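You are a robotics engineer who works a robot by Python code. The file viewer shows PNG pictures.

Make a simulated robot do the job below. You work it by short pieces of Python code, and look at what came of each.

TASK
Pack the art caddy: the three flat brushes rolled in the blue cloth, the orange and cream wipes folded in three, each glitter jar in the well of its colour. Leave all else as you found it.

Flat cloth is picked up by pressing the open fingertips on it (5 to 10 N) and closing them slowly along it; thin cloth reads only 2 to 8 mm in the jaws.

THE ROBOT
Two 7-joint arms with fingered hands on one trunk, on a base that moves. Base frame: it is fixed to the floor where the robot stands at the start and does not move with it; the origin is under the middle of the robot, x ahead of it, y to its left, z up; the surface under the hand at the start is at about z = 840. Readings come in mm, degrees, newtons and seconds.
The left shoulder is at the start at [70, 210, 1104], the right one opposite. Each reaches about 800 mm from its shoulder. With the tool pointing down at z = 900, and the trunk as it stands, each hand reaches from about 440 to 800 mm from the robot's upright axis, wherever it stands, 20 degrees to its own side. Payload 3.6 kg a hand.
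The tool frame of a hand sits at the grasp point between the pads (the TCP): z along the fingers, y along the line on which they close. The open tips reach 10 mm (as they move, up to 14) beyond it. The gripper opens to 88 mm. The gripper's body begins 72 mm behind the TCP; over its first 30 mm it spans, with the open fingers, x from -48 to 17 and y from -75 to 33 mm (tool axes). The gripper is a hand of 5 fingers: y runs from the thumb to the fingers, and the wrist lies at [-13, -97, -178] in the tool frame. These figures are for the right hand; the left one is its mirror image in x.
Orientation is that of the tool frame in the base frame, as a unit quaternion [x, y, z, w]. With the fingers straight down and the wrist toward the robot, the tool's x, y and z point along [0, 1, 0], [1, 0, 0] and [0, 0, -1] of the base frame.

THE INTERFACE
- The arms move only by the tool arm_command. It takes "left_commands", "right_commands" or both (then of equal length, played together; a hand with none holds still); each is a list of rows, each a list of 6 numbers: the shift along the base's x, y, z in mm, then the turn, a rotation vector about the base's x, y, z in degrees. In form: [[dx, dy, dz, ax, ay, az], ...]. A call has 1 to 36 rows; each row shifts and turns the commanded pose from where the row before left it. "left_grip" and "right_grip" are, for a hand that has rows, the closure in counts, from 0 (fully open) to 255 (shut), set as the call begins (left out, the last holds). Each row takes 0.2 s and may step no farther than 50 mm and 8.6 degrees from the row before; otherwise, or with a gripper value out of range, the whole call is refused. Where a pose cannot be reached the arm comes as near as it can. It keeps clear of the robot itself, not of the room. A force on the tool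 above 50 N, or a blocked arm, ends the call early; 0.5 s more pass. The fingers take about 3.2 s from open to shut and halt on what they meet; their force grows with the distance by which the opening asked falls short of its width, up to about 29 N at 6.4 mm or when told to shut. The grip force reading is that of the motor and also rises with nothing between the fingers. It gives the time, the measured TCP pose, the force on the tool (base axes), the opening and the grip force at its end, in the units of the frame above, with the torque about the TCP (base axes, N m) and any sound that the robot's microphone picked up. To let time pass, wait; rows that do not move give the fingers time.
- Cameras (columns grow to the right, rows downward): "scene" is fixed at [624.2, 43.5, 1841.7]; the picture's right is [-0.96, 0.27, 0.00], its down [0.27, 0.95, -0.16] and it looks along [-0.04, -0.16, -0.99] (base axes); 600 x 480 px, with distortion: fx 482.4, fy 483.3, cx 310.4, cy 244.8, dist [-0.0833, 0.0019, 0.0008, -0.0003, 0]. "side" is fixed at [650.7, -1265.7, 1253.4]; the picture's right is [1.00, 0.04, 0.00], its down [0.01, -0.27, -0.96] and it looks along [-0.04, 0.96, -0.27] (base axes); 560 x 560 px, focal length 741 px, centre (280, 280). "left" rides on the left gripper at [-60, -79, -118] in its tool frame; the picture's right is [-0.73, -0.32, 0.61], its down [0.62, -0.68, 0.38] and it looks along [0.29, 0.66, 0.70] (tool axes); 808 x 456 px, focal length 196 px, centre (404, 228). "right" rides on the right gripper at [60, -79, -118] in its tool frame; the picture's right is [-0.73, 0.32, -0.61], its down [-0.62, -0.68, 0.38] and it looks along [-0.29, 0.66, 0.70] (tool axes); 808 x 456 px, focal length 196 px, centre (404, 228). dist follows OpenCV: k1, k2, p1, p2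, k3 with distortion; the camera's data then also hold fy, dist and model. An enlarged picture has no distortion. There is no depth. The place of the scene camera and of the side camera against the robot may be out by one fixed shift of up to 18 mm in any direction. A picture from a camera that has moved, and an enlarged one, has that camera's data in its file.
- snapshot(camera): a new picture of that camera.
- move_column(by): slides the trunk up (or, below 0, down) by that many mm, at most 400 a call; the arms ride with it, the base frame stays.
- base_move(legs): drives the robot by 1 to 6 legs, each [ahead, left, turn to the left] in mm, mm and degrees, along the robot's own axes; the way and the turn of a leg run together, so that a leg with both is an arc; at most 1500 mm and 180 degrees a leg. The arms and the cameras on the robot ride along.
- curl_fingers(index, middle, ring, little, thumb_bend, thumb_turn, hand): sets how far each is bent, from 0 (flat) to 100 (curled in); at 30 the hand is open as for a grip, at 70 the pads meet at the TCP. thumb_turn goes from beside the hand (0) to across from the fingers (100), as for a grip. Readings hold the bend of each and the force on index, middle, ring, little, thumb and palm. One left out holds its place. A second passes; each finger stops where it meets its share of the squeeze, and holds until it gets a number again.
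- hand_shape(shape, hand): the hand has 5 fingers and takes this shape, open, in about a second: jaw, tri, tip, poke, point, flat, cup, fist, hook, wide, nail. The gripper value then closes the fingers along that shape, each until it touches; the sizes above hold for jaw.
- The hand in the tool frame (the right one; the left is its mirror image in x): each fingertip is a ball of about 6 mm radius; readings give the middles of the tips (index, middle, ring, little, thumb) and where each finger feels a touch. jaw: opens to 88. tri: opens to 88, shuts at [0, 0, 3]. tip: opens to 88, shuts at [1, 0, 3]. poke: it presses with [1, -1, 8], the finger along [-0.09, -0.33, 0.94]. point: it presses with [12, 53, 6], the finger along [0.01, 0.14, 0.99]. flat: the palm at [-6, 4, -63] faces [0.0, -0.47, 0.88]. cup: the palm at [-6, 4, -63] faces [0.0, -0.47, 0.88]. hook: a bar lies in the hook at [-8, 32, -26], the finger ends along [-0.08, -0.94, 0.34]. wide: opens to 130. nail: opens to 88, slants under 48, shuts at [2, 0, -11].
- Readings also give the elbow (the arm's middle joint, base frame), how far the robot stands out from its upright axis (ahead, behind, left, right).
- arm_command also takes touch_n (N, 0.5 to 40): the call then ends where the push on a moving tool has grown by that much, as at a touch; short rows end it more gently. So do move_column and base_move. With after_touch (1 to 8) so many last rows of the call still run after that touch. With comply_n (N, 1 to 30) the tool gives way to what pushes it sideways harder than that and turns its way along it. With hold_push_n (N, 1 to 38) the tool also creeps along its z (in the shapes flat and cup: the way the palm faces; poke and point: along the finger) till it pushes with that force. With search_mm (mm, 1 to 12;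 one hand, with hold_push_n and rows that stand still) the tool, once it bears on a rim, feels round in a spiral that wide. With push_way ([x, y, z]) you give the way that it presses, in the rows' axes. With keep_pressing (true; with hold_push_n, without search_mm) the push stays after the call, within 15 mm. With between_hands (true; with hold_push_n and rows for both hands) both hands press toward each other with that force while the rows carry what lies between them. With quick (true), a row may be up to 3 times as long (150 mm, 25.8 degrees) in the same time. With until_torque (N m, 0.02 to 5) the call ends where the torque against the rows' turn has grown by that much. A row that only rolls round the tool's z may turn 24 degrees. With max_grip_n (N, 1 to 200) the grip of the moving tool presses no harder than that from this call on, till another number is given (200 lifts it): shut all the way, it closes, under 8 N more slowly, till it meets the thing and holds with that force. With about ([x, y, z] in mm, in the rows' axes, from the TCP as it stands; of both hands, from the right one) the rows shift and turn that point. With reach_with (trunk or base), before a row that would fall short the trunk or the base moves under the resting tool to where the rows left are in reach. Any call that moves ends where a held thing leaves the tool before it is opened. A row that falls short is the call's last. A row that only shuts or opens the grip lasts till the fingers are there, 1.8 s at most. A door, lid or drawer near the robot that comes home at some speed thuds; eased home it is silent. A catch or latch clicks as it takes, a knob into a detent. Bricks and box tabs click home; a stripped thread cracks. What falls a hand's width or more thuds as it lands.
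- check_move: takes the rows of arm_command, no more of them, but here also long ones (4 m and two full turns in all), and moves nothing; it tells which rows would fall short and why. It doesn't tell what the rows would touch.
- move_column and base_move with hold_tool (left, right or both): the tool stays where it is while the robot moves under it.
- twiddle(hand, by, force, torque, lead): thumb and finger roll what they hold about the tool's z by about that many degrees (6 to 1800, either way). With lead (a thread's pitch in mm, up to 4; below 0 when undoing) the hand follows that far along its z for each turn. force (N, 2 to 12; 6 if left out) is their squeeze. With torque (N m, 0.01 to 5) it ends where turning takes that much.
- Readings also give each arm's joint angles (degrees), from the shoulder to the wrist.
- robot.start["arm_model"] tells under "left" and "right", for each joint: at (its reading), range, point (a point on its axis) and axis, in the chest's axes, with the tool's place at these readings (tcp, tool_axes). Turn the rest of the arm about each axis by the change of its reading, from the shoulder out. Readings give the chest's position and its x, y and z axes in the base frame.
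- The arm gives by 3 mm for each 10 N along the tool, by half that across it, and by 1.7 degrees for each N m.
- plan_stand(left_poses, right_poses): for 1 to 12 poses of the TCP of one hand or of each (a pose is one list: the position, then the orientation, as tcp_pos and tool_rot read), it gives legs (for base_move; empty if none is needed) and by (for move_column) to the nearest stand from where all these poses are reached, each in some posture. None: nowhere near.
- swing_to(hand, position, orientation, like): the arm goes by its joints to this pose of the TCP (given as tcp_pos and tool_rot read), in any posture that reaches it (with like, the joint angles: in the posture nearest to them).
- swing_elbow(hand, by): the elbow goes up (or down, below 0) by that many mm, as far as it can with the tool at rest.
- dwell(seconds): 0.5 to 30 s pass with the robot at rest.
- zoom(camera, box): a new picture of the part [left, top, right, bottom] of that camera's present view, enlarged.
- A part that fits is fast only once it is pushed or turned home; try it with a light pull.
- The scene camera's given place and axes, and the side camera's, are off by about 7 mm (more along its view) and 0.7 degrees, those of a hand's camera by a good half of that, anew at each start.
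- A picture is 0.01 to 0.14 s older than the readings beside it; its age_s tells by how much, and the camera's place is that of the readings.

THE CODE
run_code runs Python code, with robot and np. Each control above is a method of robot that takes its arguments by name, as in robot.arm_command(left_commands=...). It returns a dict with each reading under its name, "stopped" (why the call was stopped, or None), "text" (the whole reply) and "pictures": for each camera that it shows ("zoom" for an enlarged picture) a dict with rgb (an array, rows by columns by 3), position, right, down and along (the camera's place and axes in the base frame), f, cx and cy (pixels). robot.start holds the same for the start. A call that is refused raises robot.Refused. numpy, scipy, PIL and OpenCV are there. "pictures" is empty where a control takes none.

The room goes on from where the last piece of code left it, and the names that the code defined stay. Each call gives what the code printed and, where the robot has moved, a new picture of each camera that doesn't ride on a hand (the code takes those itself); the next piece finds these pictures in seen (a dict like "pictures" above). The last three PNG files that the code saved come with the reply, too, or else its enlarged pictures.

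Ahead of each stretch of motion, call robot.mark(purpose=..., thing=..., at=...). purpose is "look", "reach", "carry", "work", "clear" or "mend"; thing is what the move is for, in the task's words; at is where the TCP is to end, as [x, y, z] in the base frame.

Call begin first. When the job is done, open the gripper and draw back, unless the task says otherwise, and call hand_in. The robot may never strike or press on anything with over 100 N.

Request:
begin()

```text
The code runs in /workdir/runs/start0.
time_s: 0.0
left_tcp_pos: [574.9, 92.9, 1032.3]
left_tool_rot: [0.707, 0.707, -0.001, -0.001]
left_contact_force: [0.0, 0.0, 0.0]
left_wrist_torque: [0.0, 0.0, 0.0]
left_gripper_width: 87.7
left_grasp_force: 0.1
left_shape: jaw
left_bend: [30.0, 30.0, 30.0, 30.0, 30.0, 97.0]
left_finger forces: [0.0, 0.1, 0.0, 0.0, 0.0, 0.1]
left_fingertips: [[-5.2, 48.8, 2.2], [8.8, 50.0, 3.1], [23.0, 49.9, -0.1], [36.3, 48.3, -16.8], [0.6, -49.9, 0.4]]
left_joint angles: [120.2, 31.8, -110.3, 99.2, 79.8, -67.5, 70.5]
left_elbow: [313.0, 349.0, 1234.0]
right_tcp_pos: [434.8, -366.7, 1072.9]
right_tool_rot: [0.707, 0.707, 0.0, 0.0]
right_contact_force: [0.0, 0.0, 0.0]
right_wrist_torque: [0.0, 0.0, 0.0]
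right_gripper_width: 87.7
right_grasp_force: 0.1
right_shape: jaw
right_bend: [30.0, 30.0, 30.0, 30.0, 30.0, 97.0]
right_finger forces: [0.0, 0.0, 0.1, 0.0, 0.0, 0.0]
right_fingertips: [[5.6, 50.3, 2.2], [-9.5, 49.5, 3.1], [-23.4, 50.1, 0.2], [-36.4, 48.0, -16.0], [1.1, -49.6, 1.7]]
right_joint angles: [15.1, 112.8, 0.5, 120.6, 98.1, -60.1, 33.0]
right_elbow: [67.0, -493.0, 1227.0]
trunk travel left (down, up): [-640.0, 300.0]
robot x, y, heading: [-0.9, 0.8, -0.0]
stands out: [640.0, 270.0, 420.0, 570.0]
chest position: [2.6, -1.0, 1104.1]
chest axes: [[1.0, 0.0, -0.0023], [0.0, 1.0, 0.0009], [0.0023, -0.0009, 1.0]]
at 0 s; pictures: scene, side
```

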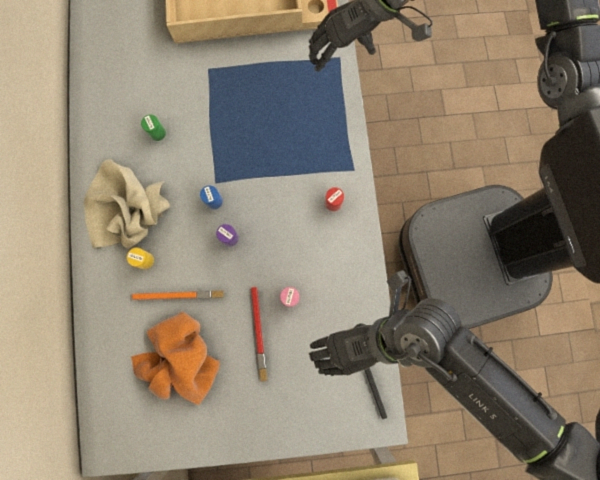

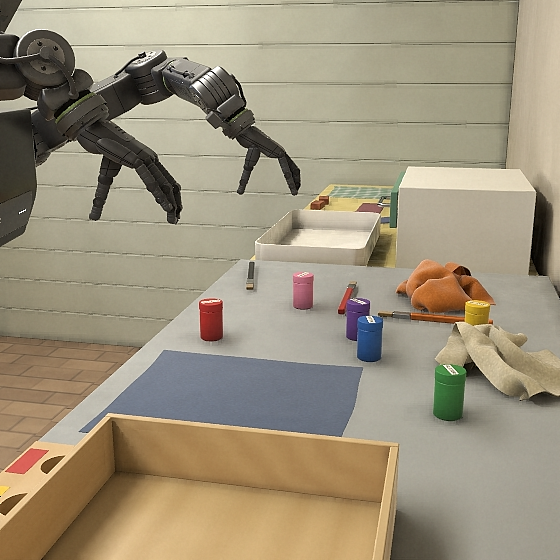

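```python
from PIL import Image
import json
def save(p,name,scale=1):
    im=Image.fromarray(p['rgb'])
    if scale!=1: im=im.resize((int(im.width*scale),int(im.height*scale)),Image.LANCZOS)
    im.save(name)
print(robot.start.keys())
print(json.dumps(robot.start['arm_model'],default=str))
for c,p in robot.start['pictures'].items():
    print(c,{k:v for k,v in p.items() if k!='rgb'})
rl=robot.snapshot(camera='left'); rr=robot.snapshot(camera='right')
save(rl['pictures']['left'],'l.png',1.5); save(rr['pictures']['right'],'r.png',1.5)
print({k:v for k,v in rr['pictures']['right'].items() if k!='rgb'})
save(robot.start['pictures']['scene'],'s.png',2)
```

```text
dict_keys(['stopped', 'text', 'time_s', 'left_tcp_pos', 'left_tool_rot', 'left_contact_force', 'left_wrist_torque', 'left_gripper_width', 'left_grasp_force', 'left_shape', 'left_bend', 'left_finger forces', 'left_fingertips', 'left_joint angles', 'left_elbow', 'right_tcp_pos', 'right_tool_rot', 'right_contact_force', 'right_wrist_torque', 'right_gripper_width', 'right_grasp_force', 'right_shape', 'right_bend', 'right_finger forces', 'right_fingertips', 'right_joint angles', 'right_elbow', 'trunk travel left (down, up)', 'robot x, y, heading', 'stands out', 'chest position', 'chest axes', 'pictures', 'arm_model'])
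{"left": {"at": [120.2, 31.82, -110.27, 99.2, 79.79, -67.53, 70.48], "range": [[-66.0, 170.0], [-23.0, 147.0], [-147.0, 147.0], [2.0, 144.0], [-164.0, 164.0], [-81.0, 81.0], [-172.0, 172.0]], "point": [[67.4, 143.4, 0.2], [67.4, 211.3, 0.1], [134.9, 259.9, 39.6], [309.9, 350.0, 130.2], [378.3, 280.2, 131.4], [472.7, 107.7, 108.3], [505.9, 107.6, 64.5]], "axis": [[0.0, -1.0, 0.0009], [-0.505, 0.0008, 0.8631], [-0.7334, -0.5277, -0.4286], [0.316, 0.2936, -0.9022], [-0.4769, 0.8712, 0.1165], [-0.7512, -0.3351, -0.5687], [-0.604, 0.0016, 0.797]], "slides": [false, false, false, false, false, false, false], "tcp": [570.1, 94.8, -69.2], "tool_axes": [[0.0001, 1.0, -0.0019], [1.0, -0.0001, 0.0028], [0.0028, -0.0019, -1.0]]}, "right": {"at": [15.14, 112.79, 0.49, 120.65, 98.11, -60.09, 33.02], "range": [[-66.0, 170.0], [-23.0, 147.0], [-147.0, 147.0], [2.0, 144.0], [-164.0, 164.0], [-81.0, 81.0], [-172.0, 172.0]], "point": [[67.4, -141.3, 0.4], [67.4, -209.3, 0.5], [58.0, -294.1, 35.0], [64.1, -491.9, 123.3], [157.9, -470.8, 140.6], [332.2, -377.2, 149.0], [365.5, -377.2, 105.2]], "axis": [[0.0, -1.0, 0.0009], [-0.9647, -0.0002, -0.2635], [-0.1021, -0.9216, 0.3745], [-0.2512, 0.3882, 0.8867], [0.8801, 0.4729, 0.0424], [0.4343, -0.8379, 0.3308], [0.6052, -0.0006, -0.7961]], "slides": [false, false, false, false, false, false, false], "tcp": [429.8, -364.7, -28.4], "tool_axes": [[-0.0005, 1.0, -0.0011], [1.0, 0.0005, 0.0042], [0.0042, -0.0011, -1.0]]}}
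scene {'position': array([ 624.2,   43.5, 1841.7]), 'right': array([-0.9621,  0.2727,  0.    ]), 'down': array([ 0.2689,  0.949 , -0.1647]), 'along': array([-0.0449, -0.1585, -0.9863]), 'f': 482.4, 'cx': 310.4, 'cy': 244.8, 'fy': 483.3, 'dist': array([-0.0833,  0.0019,  0.0008, -0.0003,  0.    ]), 'model': 'radial', 'age_s': 0.107}
right {'position': array([ 355. , -307.6, 1189.7]), 'right': array([ 0.3233, -0.7259,  0.6071]), 'down': array([-0.6819, -0.6235, -0.3825]), 'along': array([ 0.6562, -0.2903, -0.6966]), 'f': 195.7, 'cx': 404.0, 'cy': 228.0, 'age_s': 0.095}
left {'position': array([ 495.8,   34.1, 1150.6]), 'right': array([-0.325 , -0.7263, -0.6057]), 'down': array([-0.6817,  0.6238, -0.3823]), 'along': array([ 0.6555,  0.2886, -0.6979]), 'f': 195.7, 'cx': 404.0, 'cy': 228.0, 'age_s': 0.092}
side {'position': array([  650.7, -1265.7,  1253.4]), 'right': array([0.9993, 0.0385, 0.    ]), 'down': array([ 0.0104, -0.2695, -0.963 ]), 'along': array([-0.0371,  0.9622, -0.2697]), 'f': 741.3, 'cx': 280.0, 'cy': 280.0, 'age_s': 0.116}
{'position': array([ 355. , -307.6, 1189.7]), 'right': array([ 0.3233, -0.7259,  0.6071]), 'down': array([-0.6819, -0.6235, -0.3825]), 'along': array([ 0.6562, -0.2903, -0.6966]), 'f': 195.7, 'cx': 404.0, 'cy': 228.0, 'age_s': 0.095}
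at 0 s; pictures: l.png, r.png, s.png
```

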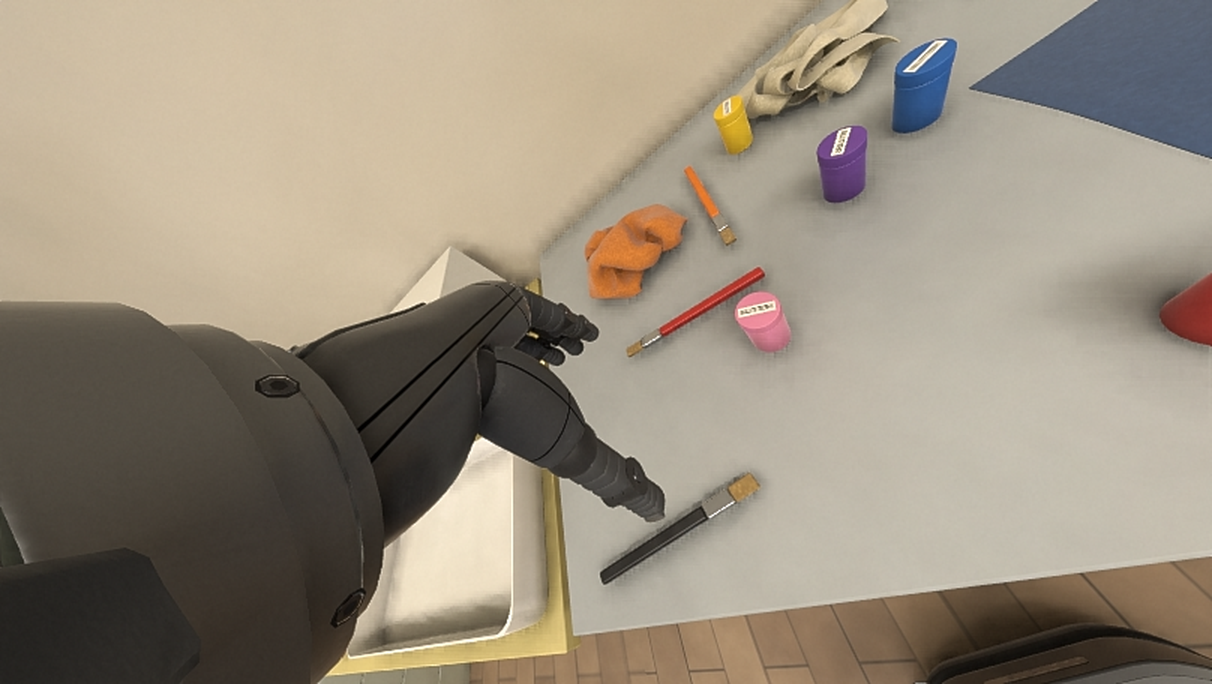

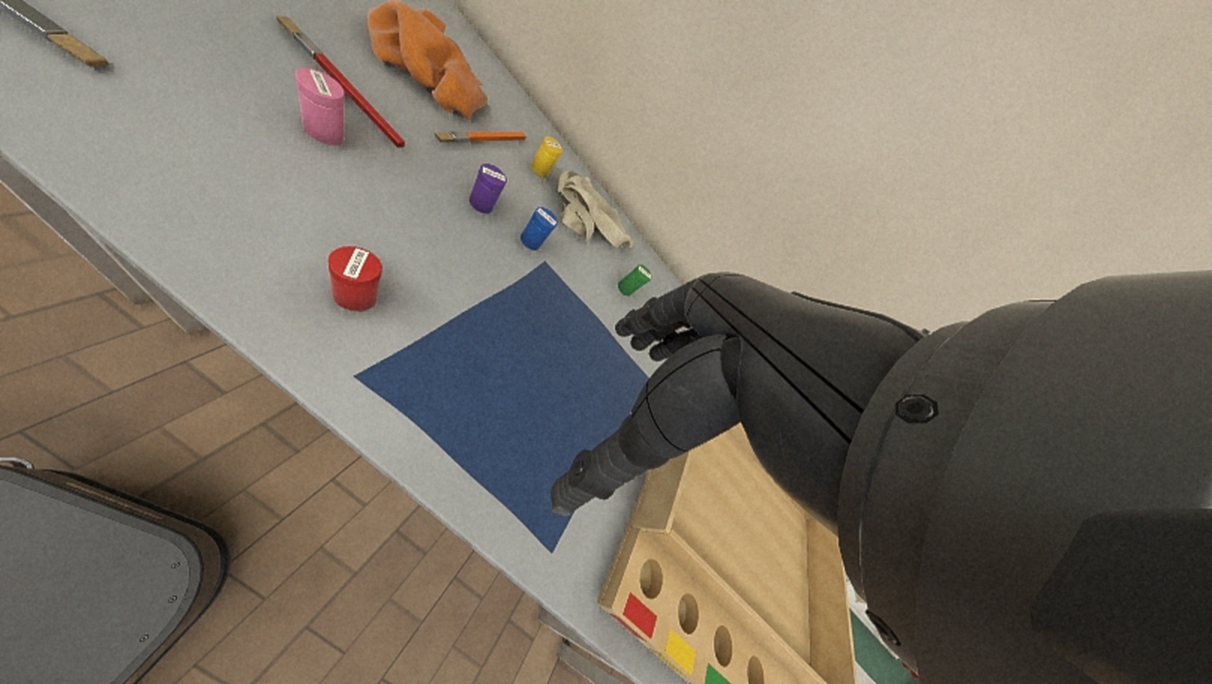

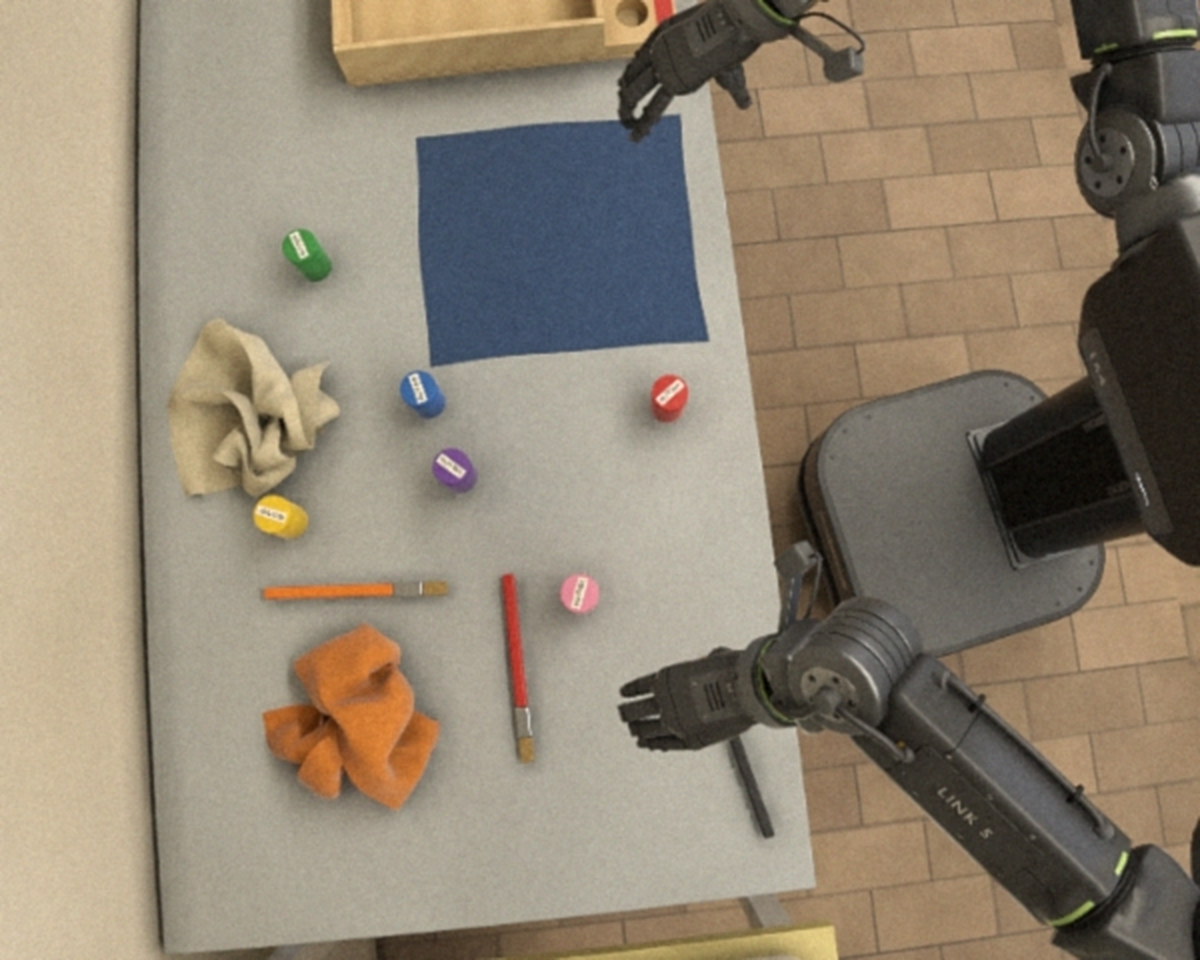

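```python
import cv2
from scipy.spatial.transform import Rotation as R
np.set_printoptions(precision=1,suppress=True,linewidth=160)
def ray(p,u,v):
    f=p['f']; fy=p.get('fy',f)
    if 'dist' in p and p['dist'] is not None and np.any(p['dist']):
        K=np.array([[f,0,p['cx']],[0,fy,p['cy']],[0,0,1.]])
        x,y=cv2.undistortPoints(np.array([[[u,v]]],float),K,np.array(p['dist'],float))[0,0]
    else:
        x,y=(u-p['cx'])/f,(v-p['cy'])/fy
    d=x*np.array(p['right'])+y*np.array(p['down'])+np.array(p['along'])
    return np.array(p['position'],float),d/np.linalg.norm(d)
def onz(p,u,v,z):
    o,d=ray(p,u,v); return o+d*(z-o[2])/d[2]
def proj(p,X):
    X=np.array(X,float)-np.array(p['position'])
    x,y,z=X@np.array(p['right']),X@np.array(p['down']),X@np.array(p['along'])
    x,y=x/z,y/z
    if 'dist' in p and p['dist'] is not None and np.any(p['dist']):
        k1,k2,p1,p2,k3=p['dist']; r2=x*x+y*y; k=1+k1*r2+k2*r2**2+k3*r2**3
        x,y=x*k+2*p1*x*y+p2*(r2+2*x*x), y*k+p1*(r2+2*y*y)+2*p2*x*y
    return np.array([p['f']*x+p['cx'],p.get('fy',p['f'])*y+p['cy']])
def tri(obs):
    A=np.zeros((3,3));b=np.zeros(3)
    rs=[ray(*o) for o in obs]
    for o,d in rs:
        M=np.eye(3)-np.outer(d,d);A+=M;b+=M@o
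    X=np.linalg.solve(A,b)
    return X,[float(np.linalg.norm(np.cross(X-o,d))) for o,d in rs]
def zoom(cam,box,name=None):
    p=robot.zoom(camera=cam,box=list(map(int,box)))['pictures']['zoom']
    if name: save(p,name)
    return p
z1=zoom('scene',[140,0,380,200],'z1.png')
z2=zoom('side',[0,280,420,560],'z2.png')
z3=zoom('right',[380,280,640,456],'z3.png')
for z in (z1,z2,z3): print(z['rgb'].shape,{k:v for k,v in z.items() if k!='rgb'})
S0=robot.start['pictures']['scene'];D0=robot.start['pictures']['side'];L0=rl['pictures']['left'];R0=rr['pictures']['right']
```

```text
(479, 600, 3) {'position': array([ 624.2,   43.5, 1841.7]), 'right': array([-1. ,  0.3,  0. ]), 'down': array([ 0.3,  0.9, -0.2]), 'along': array([-0. , -0.2, -1. ]), 'f': 1108.1, 'cx': 420.5, 'cy': 581.6, 'age_s': 0.107}
(560, 560, 3) {'position': array([  650.7, -1265.7,  1253.4]), 'right': array([1., 0., 0.]), 'down': array([ 0. , -0.3, -1. ]), 'along': array([-0. ,  1. , -0.3]), 'f': 988.4, 'cx': 373.3, 'cy': 186.7, 'age_s': 0.116}
(456, 808, 3) {'position': array([ 355. , -307.6, 1189.7]), 'right': array([ 0.3, -0.7,  0.6]), 'down': array([-0.7, -0.6, -0.4]), 'along': array([ 0.7, -0.3, -0.7]), 'f': 507.1, 'cx': 129.4, 'cy': -134.7, 'age_s': 0.095}
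at 0 s; pictures: z1.png, z2.png, z3.png
```

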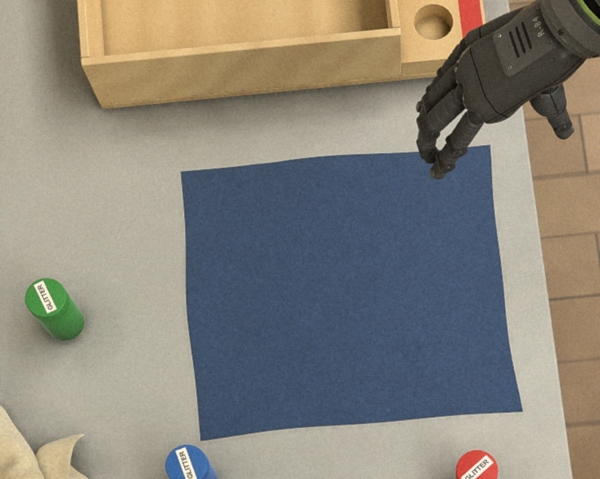

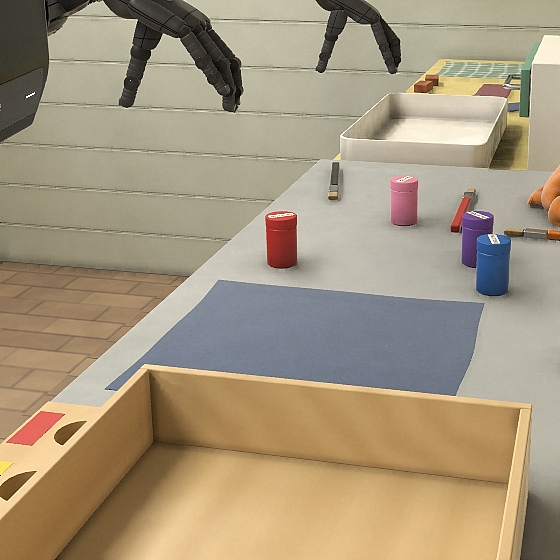

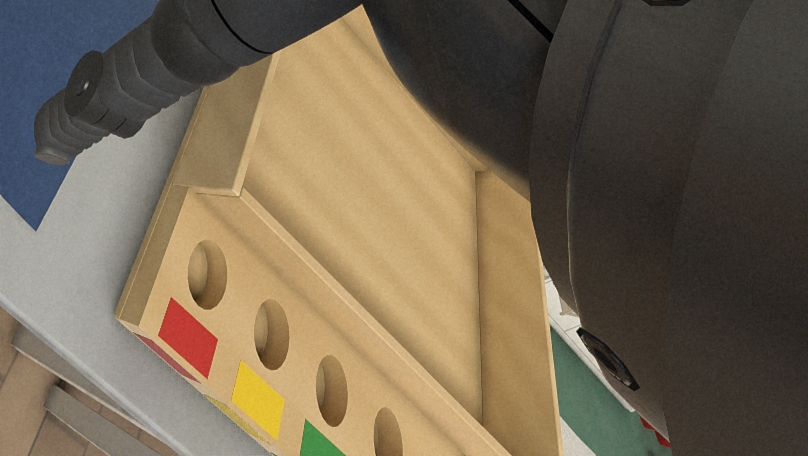

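```python
np.set_printoptions(precision=1,suppress=True,linewidth=160)
za=zoom('scene',[70,140,220,280],'z1.png')
zb=zoom('scene',[115,275,315,420],'z2.png')
zc=zoom('side',[360,230,560,430],'z3.png')
```

```text
at 0 s; pictures: z1.png, z2.png, z3.png
```

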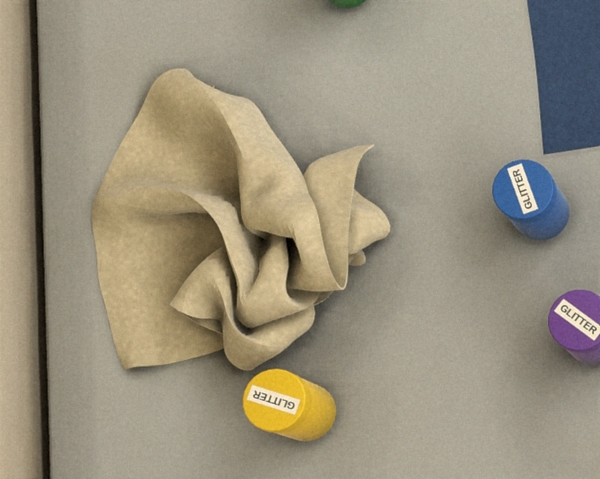

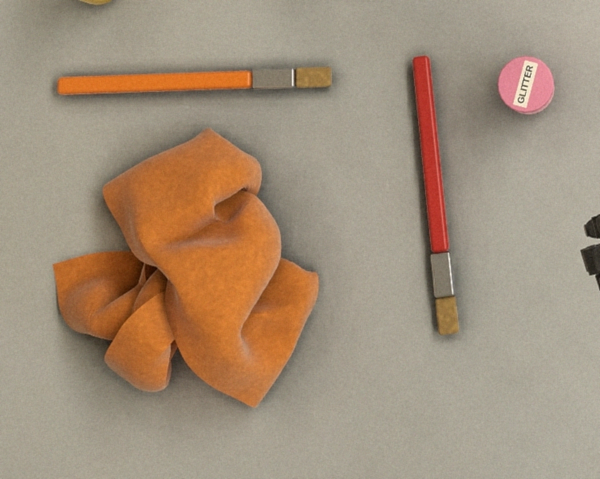

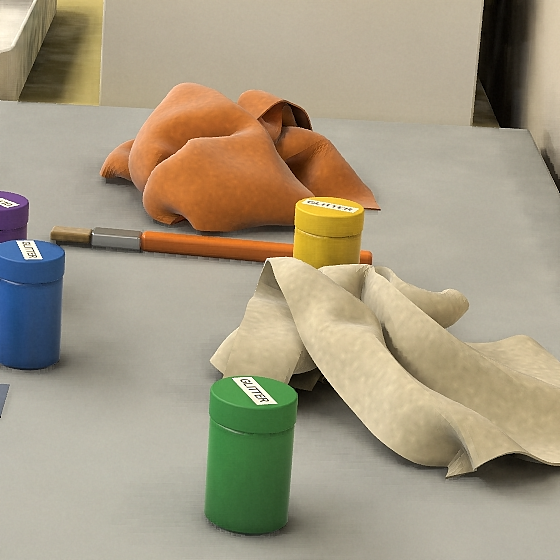

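```python
pts={'blueFR':(416.5/2,138/2),'blueNR':(680/2,115/2),'blueNL':(708.5/2,340/2),'blueFL':(431/2,365/2),
'tabNL':(815/2,888/2),'tabFL':(166/2,952/2),'tabN2':(712/2,100/2),'tabF2':(141/2,100/2),
'orB_end':(262/2,595/2),'orB_tip':(447/2,588/2),'redB_end':(508/2,574/2),'redB_tip':(527/2,761/2),'blk_end':(769/2,836/2),
'cream':(250/2,410/2),'orange':(352/2,718/2),'cadFLbot':(352/2,85/2)}
for k,(u,v) in pts.items(): print(k,onz(S0,u,v,840))
print('R cam blue', [onz(R0,u/1.5,v/1.5,840) for u,v in [(355,376),(545,262),(552,552)]])
print('L cam blue', [onz(L0,u/1.5,v/1.5,840) for u,v in [(970,88)]])
print('side blue',[onz(D0,u,v,840) for u,v in [(164,350),(363,367),(79,432)]])
jars={'green':((299/2,245/2),(449,368),(642/1.5,272/1.5),None),
'blue':((418/2,387/2),(370,319),(545/1.5,215/1.5),(927/1.5,56/1.5)),
'purple':((451/2,466/2),(358,301),(493/1.5,174/1.5),(842/1.5,141/1.5)),
'red':((670/2,391/2),(211,302),(356/1.5,263/1.5),None),
'pink':((580/2,593/2),(303,275),(320/1.5,83/1.5),(757/1.5,309/1.5)),
'yellow':((272/2,516/2),(478,303),(553/1.5,144/1.5),(728/1.5,108/1.5))}
for k,(s,d,r,l) in jars.items():
    print(k,'SD',tri([(S0,*s),(D0,*d)]),'SR',tri([(S0,*s),(R0,*r)]))
    if l: print('   LR',tri([(L0,*l),(R0,*r)]))
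```

```text
blueFR [ 692.  -571.3  840. ]
blueNR [ 395.4 -515.8  840. ]
blueNL [ 442.4 -249.5  840. ]
blueFL [ 738.8 -304.6  840. ]
tabNL [501.5 323.8 840. ]
tabFL [1150.   212.1  840. ]
tabN2 [ 354.5 -524.4  840. ]
tabF2 [ 994.5 -717.3  840. ]
orB_end [ 970.2 -112.6  840. ]
orB_tip [780.4 -67.2 840. ]
redB_end [715.6 -64.1 840. ]
redB_tip [745.7 124.1 840. ]
blk_end [531.3 262.  840. ]
cream [ 940.7 -310.8  840. ]
orange [907.7  35.  840. ]
cadFLbot [ 748.9 -659.6  840. ]
R cam blue [array([ 438.5, -235.9,  840. ]), array([ 732.1, -292.8,  840. ]), array([ 390.2, -502.4,  840. ])]
L cam blue [array([ 729.8, -285.8,  840. ])]
side blue [array([ 430. , -198.8,  840. ]), array([ 732.8, -255.9,  840. ]), array([ 380. , -472.4,  840. ])]
green SD (array([ 825.5, -439.9,  917. ]), [6.062209279798349, 6.062209279798085]) SR (array([ 834.9, -443.2,  896.8]), [7.685360357119578, 7.685360357119505])
blue SD (array([ 744.1, -259.5,  915.6]), [3.9273752035654086, 3.927375203565591]) SR (array([ 746.6, -256.7,  903.1]), [7.440280280708482, 7.4402802807085395])
   LR (array([ 742.6, -250.1,  899.8]), [1.4224749832802803, 1.4224749832803676])
purple SD (array([ 732.1, -173.1,  915.3]), [3.5692088657233616, 3.5692088657236836]) SR (array([ 734.3, -171.4,  900.9]), [5.987949569934522, 5.987949569934554])
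   LR (array([ 733.6, -165.2,  896.6]), [0.7281368621030202, 0.7281368621028441])
red SD (array([ 505.8, -187.7,  914.9]), [2.2747670508086393, 2.274767050808666]) SR (array([ 502.9, -185.3,  907.4]), [5.760196332127095, 5.760196332127174])
pink SD (array([644.8, -19.8, 913.7]), [2.1021046131252916, 2.102104613125316]) SR (array([643.9, -17.6, 902. ]), [4.434137709930355, 4.434137709930491])
   LR (array([646.7,  -7.4, 894.4]), [0.9671391218675158, 0.9671391218676021])
yellow SD (array([ 914.7, -172.9,  914.8]), [3.2429935900751334, 3.2429935900749554]) SR (array([ 920.6, -172.6,  899.1]), [4.937420512705139, 4.937420512705098])
   LR (array([ 917.8, -168.2,  896.4]), [1.415262114953604, 1.4152621149534956])
at 0 s; pictures: none, as the robot has not moved
```

```python
from PIL import ImageDraw
base={'scene':S0,'side':D0,'left':L0,'right':R0}
def zoom_at(cam,X,half,pic=None):
    p=pic if pic is not None else base[cam]
    u,v=proj(p,X); H,W=p['rgb'].shape[:2]
    if not(0<u<W and 0<v<H): return None
    hw=half; hh=half*H/W
    u=min(max(u,hw),W-hw); v=min(max(v,hh),H-hh)
    return zoom(cam,[u-hw,v-hh,u+hw,v+hh])
J0={'green':[832,-437,897],'blue':[743,-250,898],'purple':[734,-165,897],'red':[503,-178,897],'pink':[646,-8,896],'yellow':[918,-168,897]}
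Z={}
tiles=[]
for cam in ['scene','side','left','right']:
    row=[]
    for k,X in J0.items():
        z=zoom_at(cam,X,{'scene':50,'side':47,'left':68,'right':68}[cam])
        if z is None: row.append(np.zeros((200,200,3),np.uint8)); continue
        Z[cam,k]=z
        u,v=proj(z,X)
        im=np.array(Image.fromarray(z['rgb']).crop((int(u)-100,int(v)-100,int(u)+100,int(v)+100)))
        row.append(im); Z[cam,k,'o']=(int(u)-100,int(v)-100)
    tiles.append(np.hstack(row))
Image.fromarray(np.vstack(tiles)).save('m.png')
```

```text
at 0 s; pictures: m.png
```

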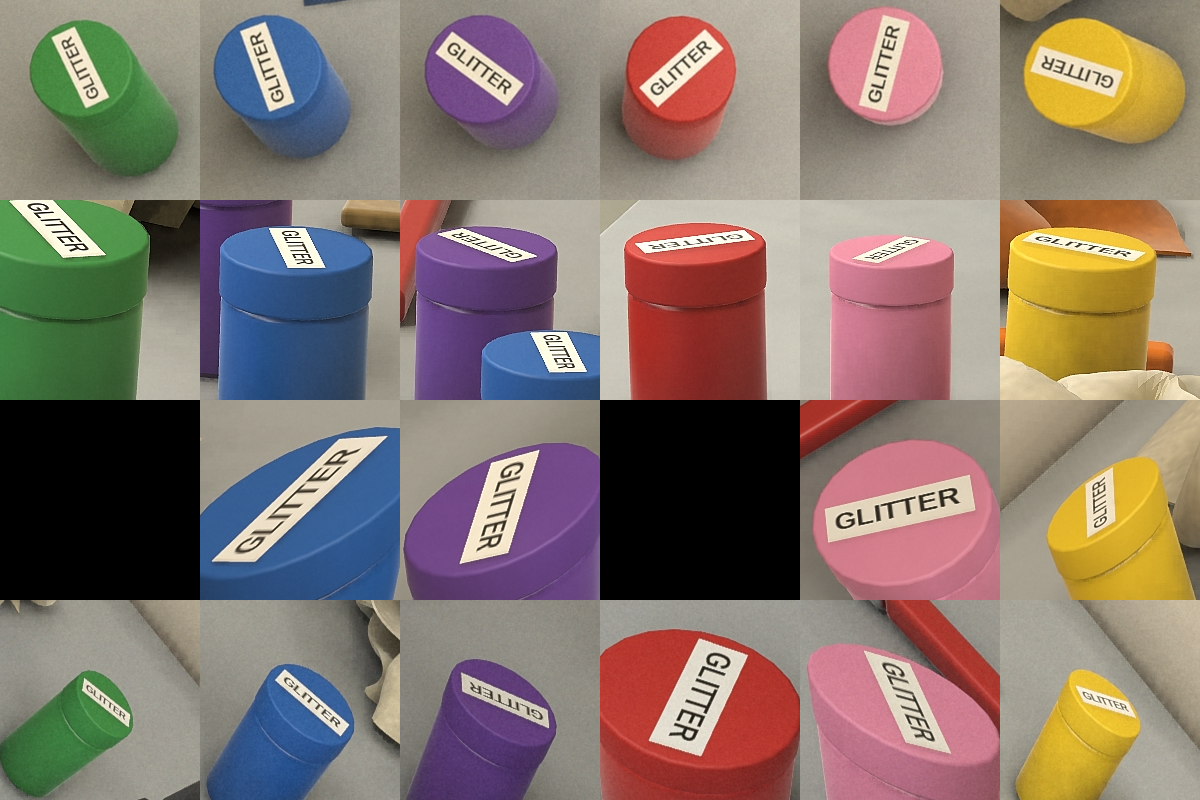

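```python
lab={'scene':{'green':(79,67),'blue':(268,68),'purple':(478,69),'red':(681,68),'pink':(883,63),'yellow':(1077,72)},
'side':{'green':(58,226),'blue':(297,248),'purple':(488,245),'red':(695,241),'pink':(892,249),'yellow':(1084,246)},
'left':{'blue':(306,495),'purple':(501,505),'pink':(901,509),'yellow':(1100,501)},
'right':{'green':(106,702),'blue':(312,701),'purple':(505,700),'red':(699,696),'pink':(908,700),'yellow':(1105,700)}}
OBS=[]
cams=['scene','side','left','right']
for ci,cam in enumerate(cams):
    for ji,k in enumerate(J0):
        if k in lab[cam]:
            u,v=lab[cam][k]; o=Z[cam,k,'o']
            OBS.append((cam,k,{kk:vv for kk,vv in Z[cam,k].items() if kk!='rgb'},u-200*ji+o[0],v-200*ci+o[1]))
def T(r,h): return np.array(r[h+'_tcp_pos'],float),R.from_quat(r[h+'_tool_rot'])
def tips(r,h):
    p,q=T(r,h); return p+q.apply(np.array(r[h+'_fingertips']))
P1={'bNL':[438,-236,840],'bNR':[390,-502,840],'bFL':[732,-293,840],'bFR':[688,-560,840],'tNL':[503,334,840],'tFL':[1150,220,840]}
def montage(P,name,half={'scene':50,'side':47,'left':68,'right':68},cams=cams,S=200,pics=None):
    tiles=[]
    for cam in cams:
        row=[]
        for k,X in P.items():
            pic=(pics or base)[cam]
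            z=zoom_at(cam,X,half[cam],pic) if (np.array(X)-pic['position'])@pic['along']>0 else None
            if z is None: row.append(np.zeros((S,S,3),np.uint8)); continue
            Z[cam,k]=z
            u,v=proj(z,X)
            im=np.array(Image.fromarray(z['rgb']).crop((int(u)-S//2,int(v)-S//2,int(u)+S//2,int(v)+S//2)))
            row.append(im); Z[cam,k,'o']=(int(u)-S//2,int(v)-S//2)
        tiles.append(np.hstack(row))
    Image.fromarray(np.vstack(tiles)).save(name)
montage(P1,'m.png')
tl=tips(robot.start,'left');tr=tips(robot.start,'right')
P2={'Li':tl[0],'Lm':tl[1],'Lt':tl[4],'Ri':tr[0],'Rm':tr[1],'Rt':tr[4]}
montage(P2,'m2.png')
```

```text
at 0 s; pictures: m.png, m2.png
```

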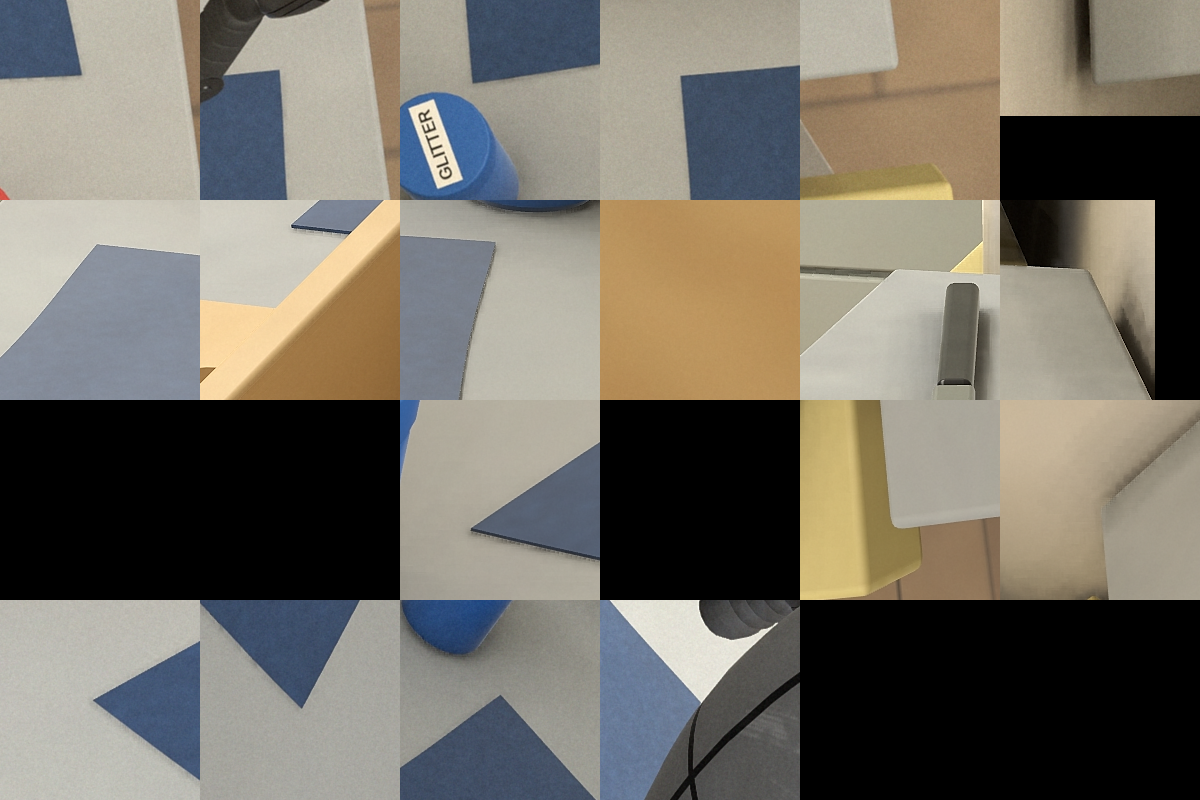

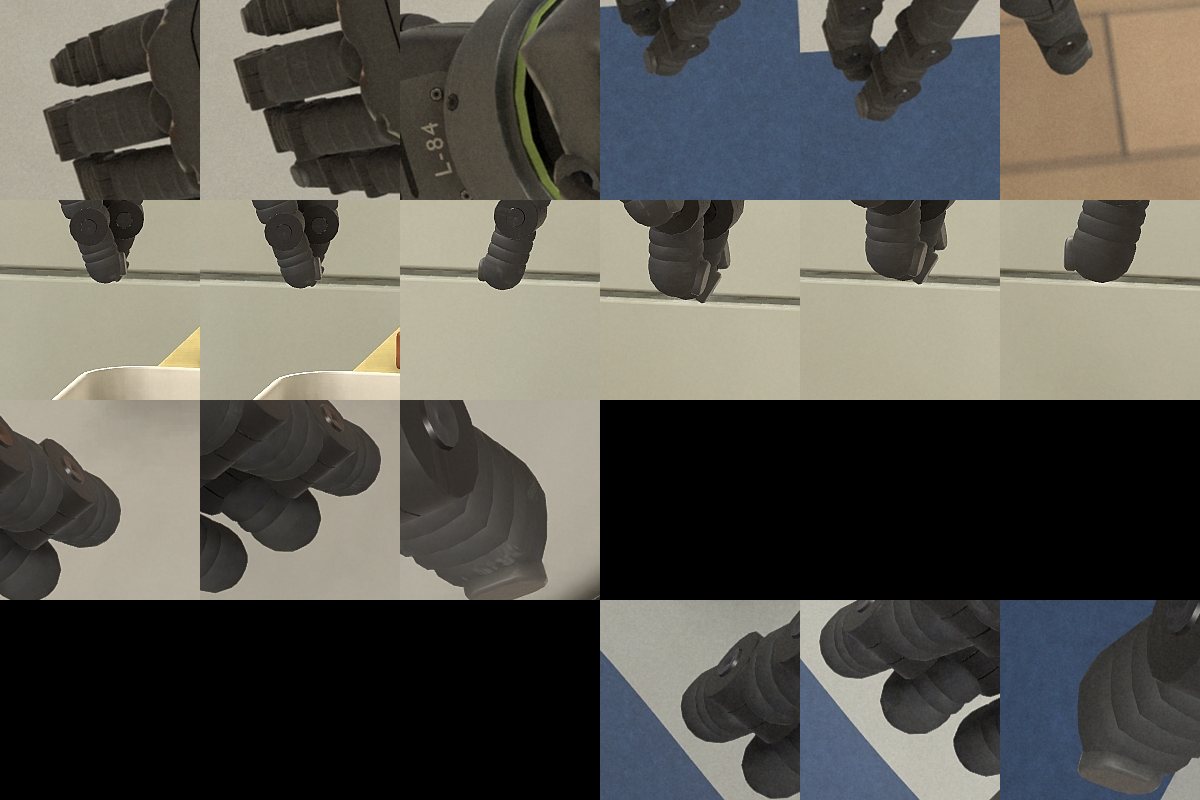

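```python
from scipy.optimize import least_squares
def strip(z): return {kk:vv for kk,vv in z.items() if kk!='rgb'}
def addobs(P,clicks,S=200,cams=cams):
    for ci,cam in enumerate(cams):
        for ji,k in enumerate(P):
            if k in clicks.get(cam,{}):
                u,v=clicks[cam][k]; o=Z[cam,k,'o']
                OBS.append((cam,k,strip(Z[cam,k]),u-S*ji+o[0],v-S*ci+o[1]))
addobs(P1,{'scene':{'bNL':(81,75),'bNR':(279,70),'bFL':(473,83),'bFR':(681,76),'tNL':(897,68),'tFL':(1094,83)},
'side':{'bNL':(97,245),'bNR':(291,226),'bFL':(495,242),'tNL':(893,270),'tFL':(1090,269)},
'left':{'bFL':(471,529),'tNL':(893,526)},'right':{'bNL':(93,700),'bNR':(302,708),'bFL':(501,695)}})
addobs(P2,{'scene':{'Li':(69,69),'Ri':(661,58),'Rt':(1067,52)},'side':{'Li':(103,265),'Lt':(502,270),'Ri':(675,272),'Rt':(1100,257)},
'left':{'Li':(85,511),'Lm':(283,514)},'right':{'Ri':(717,706),'Rm':(917,698)}})
CAL={c:np.zeros(6) for c in cams}
def corr(p,c):
    # c: shift and rotation in the camera's own axes
    M=np.array([p['right'],p['down'],p['along']],float).T
    q=dict(p); q['position']=np.array(p['position'],float)+M@c[:3]
    M2=M@R.from_rotvec(np.radians(c[3:])).as_matrix()
    q['right'],q['down'],q['along']=M2[:,0],M2[:,1],M2[:,2]
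    return q
PT={**{k:np.array(v,float) for k,v in J0.items()},**{k:np.array(v,float) for k,v in P1.items()},**{k:np.array(v,float) for k,v in P2.items()}}
KNOWN={k:(np.array(v,float),1.2) for k,v in P2.items()}
ZG={**{k:'jar' for k in J0},'bNL':'cl','bNR':'cl','bFL':'cl','bFR':'cl','tNL':'tb','tFL':'tb'}
ZT=[840,3.0]
def BA(verbose=True):
    names=sorted({o[1] for o in OBS})
    def unpack(x):
        return {c:x[6*i:6*i+6] for i,c in enumerate(cams)},{n:x[26+3*i:29+3*i] for i,n in enumerate(names)},x[24],x[25]
    def res(x,det=False):
        C,P,zt,hj=unpack(x); r=[];dd=[]
        for cam,k,p,u,v in OBS:
            q=corr(p,C[cam]); d=np.linalg.norm(P[k]-q['position'])
            e=(proj(q,P[k])-[u,v])/q['f']*d
            s=0.5 if k not in KNOWN else 1.0
            if k in('tNL','tFL'): s=2
            r+=list(e/s); dd.append((cam,k,e))
        for c in cams:
            sp,sr=(12,0.6) if c in('scene','side') else (2.5,0.3)
            r+=list(C[c][:3]/sp)+list(C[c][3:]/sr)
        for k in names:
            if k in KNOWN: r+=list((P[k]-KNOWN[k][0])/KNOWN[k][1])
            if k in ZG: r.append((P[k][2]-zt-{'jar':hj,'cl':1.5,'tb':-1}[ZG[k]])/(0.5 if ZG[k]!='tb' else 2))
        r.append((zt-ZT[0])/ZT[1])
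        return dd if det else np.array(r)
    x0=np.concatenate([CAL[c] for c in cams]+[[840,58]]+[PT[n] for n in names])
    s=least_squares(res,x0,loss='soft_l1')
    C,P,zt,hj=unpack(s.x); CAL.update(C); PT.update(P)
    if verbose:
        for c in cams: print(c,np.round(C[c],2).tolist())
        print('zt',zt,'hj',hj,'cost',s.cost)
        for cam,k,e in res(s.x,True):
            if np.linalg.norm(e)>1.0: print('  big',cam,k,e)
    return P
P=BA()
for k,v in P.items(): print(k,v)
```

```text
scene [6.06, 6.11, 5.64, -0.28, 0.21, 0.43]
side [3.12, 7.43, 0.48, -0.11, -0.18, -0.03]
left [1.48, -2.33, -0.25, 0.01, 0.1, -0.16]
right [-2.58, -0.37, -0.97, 0.11, -0.16, 0.27]
zt 840.9762126515418 hj 60.9373643596481 cost 18.15036636554128
  big side tNL [1.1 0.5]
  big left tNL [-0.2  1. ]
  big side Ri [ 5.  -2.1]
Li [ 624.    87.7 1030.6]
Lm [ 625.1  102.1 1029.5]
Lt [ 524.6   93.4 1031.6]
Ri [ 484.9 -361.5 1069.6]
Rm [ 484.7 -375.7 1069.9]
Rt [ 385.  -366.  1071.4]
bFL [ 731.1 -287.3  842.4]
bFR [ 682.  -553.2  842.5]
bNL [ 436.  -231.1  842.5]
bNR [ 387.2 -496.6  842.6]
blue [ 741.2 -250.6  902.2]
green [ 823.9 -434.2  902. ]
pink [642.4  -9.2 901.9]
purple [ 730.  -163.9  901.7]
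red [ 500.7 -175.2  901.9]
tFL [1143.9  220.2  840.3]
tNL [499.  334.4 840.1]
yellow [ 912.6 -167.5  901.8]
at 0 s; pictures: none, as the robot has not moved
```

```python
def cp(p,cam): return corr(p,CAL[cam])
def zoomc(cam,box,name=None): return cp(zoom(cam,box,name),cam)
def snap(cam,name=None,scale=1):
    p=robot.snapshot(camera=cam)['pictures'][cam]
    if name: save(p,name,scale)
    return cp(p,cam)
Sc=cp(S0,'scene');Dc=cp(D0,'side');Lc=cp(L0,'left');Rc=cp(R0,'right')
a=onz(Sc,712/2,100/2,840);b=PT['tNL'];print(a,b,np.degrees(np.arctan2(*(b-a)[:2])))
a=onz(Sc,141/2,100/2,840);b=PT['tFL'];print(a,b,np.degrees(np.arctan2(*(b-a)[:2])))
TH=-10.0
RT=R.from_euler('z',TH,degrees=True)
def uv(X): return RT.inv().apply(np.array(X,float))
def xy(U): return RT.apply(np.array(U,float))
for k,v in PT.items(): print(k,uv(v))
z1c=cp(z1,'scene');z2c=cp(z2,'side');z3c=cp(z3,'right')
print('cad FL top',[ (uv(x[0]),x[1]) for x in [tri([(z1c,81,59),(z2c,531,404)])]])
print('cad NL top',[ (uv(x[0]),x[1]) for x in [tri([(z1c,400,27),(z2c,143,365),(z3c,239,194)])]])
print('cad FL bot',uv(onz(z1c,101,109,841)),'NL bot',uv(onz(z3c,116,318,841)))
print('red well',[ (uv(x[0]),x[1]) for x in [tri([(z1c,433,21),(z3c,207,274)])]])
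zw=tri([(z1c,433,21),(z3c,207,274)])[0][2]
for u,v in [(207,274),(271,334),(332,390),(388,440)]: print('well',uv(onz(z3c,u,v,zw)))
print('well r',uv(onz(z1c,413,22,zw)),uv(onz(z1c,454,21,zw)))
print('floor',[ (uv(x[0]),x[1]) for x in [tri([(z1c,104,57),(z2c,507,484)])]])
for zf in (847,): print('inner far right',uv(onz(z3c,477,171,zf)),uv(onz(z3c,482,425,zf)))
zbc=cp(zb,'scene')
for k,(u,v) in {'or end a':(57,76),'or end b':(58,95),'or fer a':(252,70),'or fer b':(252,89),'or tip a':(331,67),'or tip b':(332,86),'red end a':(413,57),'red end b':(430,56),'red tip a':(440,336),'red tip b':(460,333)}.items(): print(k,uv(onz(zbc,u,v,849)))
zk=zoomc('left',[380,290,540,410],'z1.png')
zk2=zoomc('side',[225,235,375,325],'z2.png')
zk3=zoomc('right',[400,340,606,456],'z3.png')
```

```text
[ 347.1 -505.1  840. ] [499.  334.4 840.1] 10.257613214638429
[ 979.  -700.1  840. ] [1143.9  220.2  840.3] 10.15833356576257
green [ 886.8 -284.5  902. ]
blue [ 773.5 -118.1  902.2]
purple [747.3 -34.6 901.7]
red [523.5 -85.6 901.9]
pink [634.2 102.5 901.9]
yellow [927.8  -6.4 901.8]
bNL [ 469.5 -151.9  842.5]
bNR [ 467.6 -421.8  842.6]
bFL [ 769.9 -156.   842.4]
bFR [ 767.7 -426.4  842.5]
tNL [433.4 416.  840.1]
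tFL [1088.3  415.5  840.3]
Li [ 599.3  194.7 1030.6]
Lm [ 597.9  209.1 1029.5]
Lt [ 500.4  183.1 1031.6]
Ri [ 540.3 -271.8 1069.6]
Rm [ 542.6 -285.8 1069.9]
Rt [ 442.7 -293.6 1071.4]
cad FL top [(array([ 837.9, -504.5,  913.8]), [0.03035075119937551, 0.030350751199679105])]
cad NL top [(array([ 546. , -504.6,  913.1]), [1.0135071867827792, 0.9997897384171187, 0.6683819292049109])]
cad FL bot [ 840.5 -501.2  841. ] NL bot [ 461.  -502.9  841. ]
red well [(array([ 510.4, -541.9,  866.1]), [0.43379842179333844, 0.43379842179334305])]
well [ 510.5 -541.3  866.1]
well [ 510.4 -613.6  866.1]
well [ 510.8 -687.1  866.1]
well [ 512.  -759.1  866.1]
well r [ 529.6 -543.4  866.1] [ 490.1 -540.2  866.1]
floor [(array([ 826.5, -536.4,  869. ]), [0.8978520328073916, 0.8978520328077003])]
inner far right [ 838.4 -942.   847. ] [ 587.  -935.3  847. ]
or end a [958.7  58.5 849. ]
or end b [958.7  71.7 849. ]
or fer a [823.7  69.1 849. ]
or fer b [824.6  82.3 849. ]
or tip a [768.9  73.1 849. ]
or tip b [769.3  86.3 849. ]
red end a [711.5  72.4 849. ]
red end b [699.7  73.  849. ]
red tip a [710.3 262.  849. ]
red tip b [696.7 261.6 849. ]
at 0 s; pictures: z1.png, z2.png, z3.png
```

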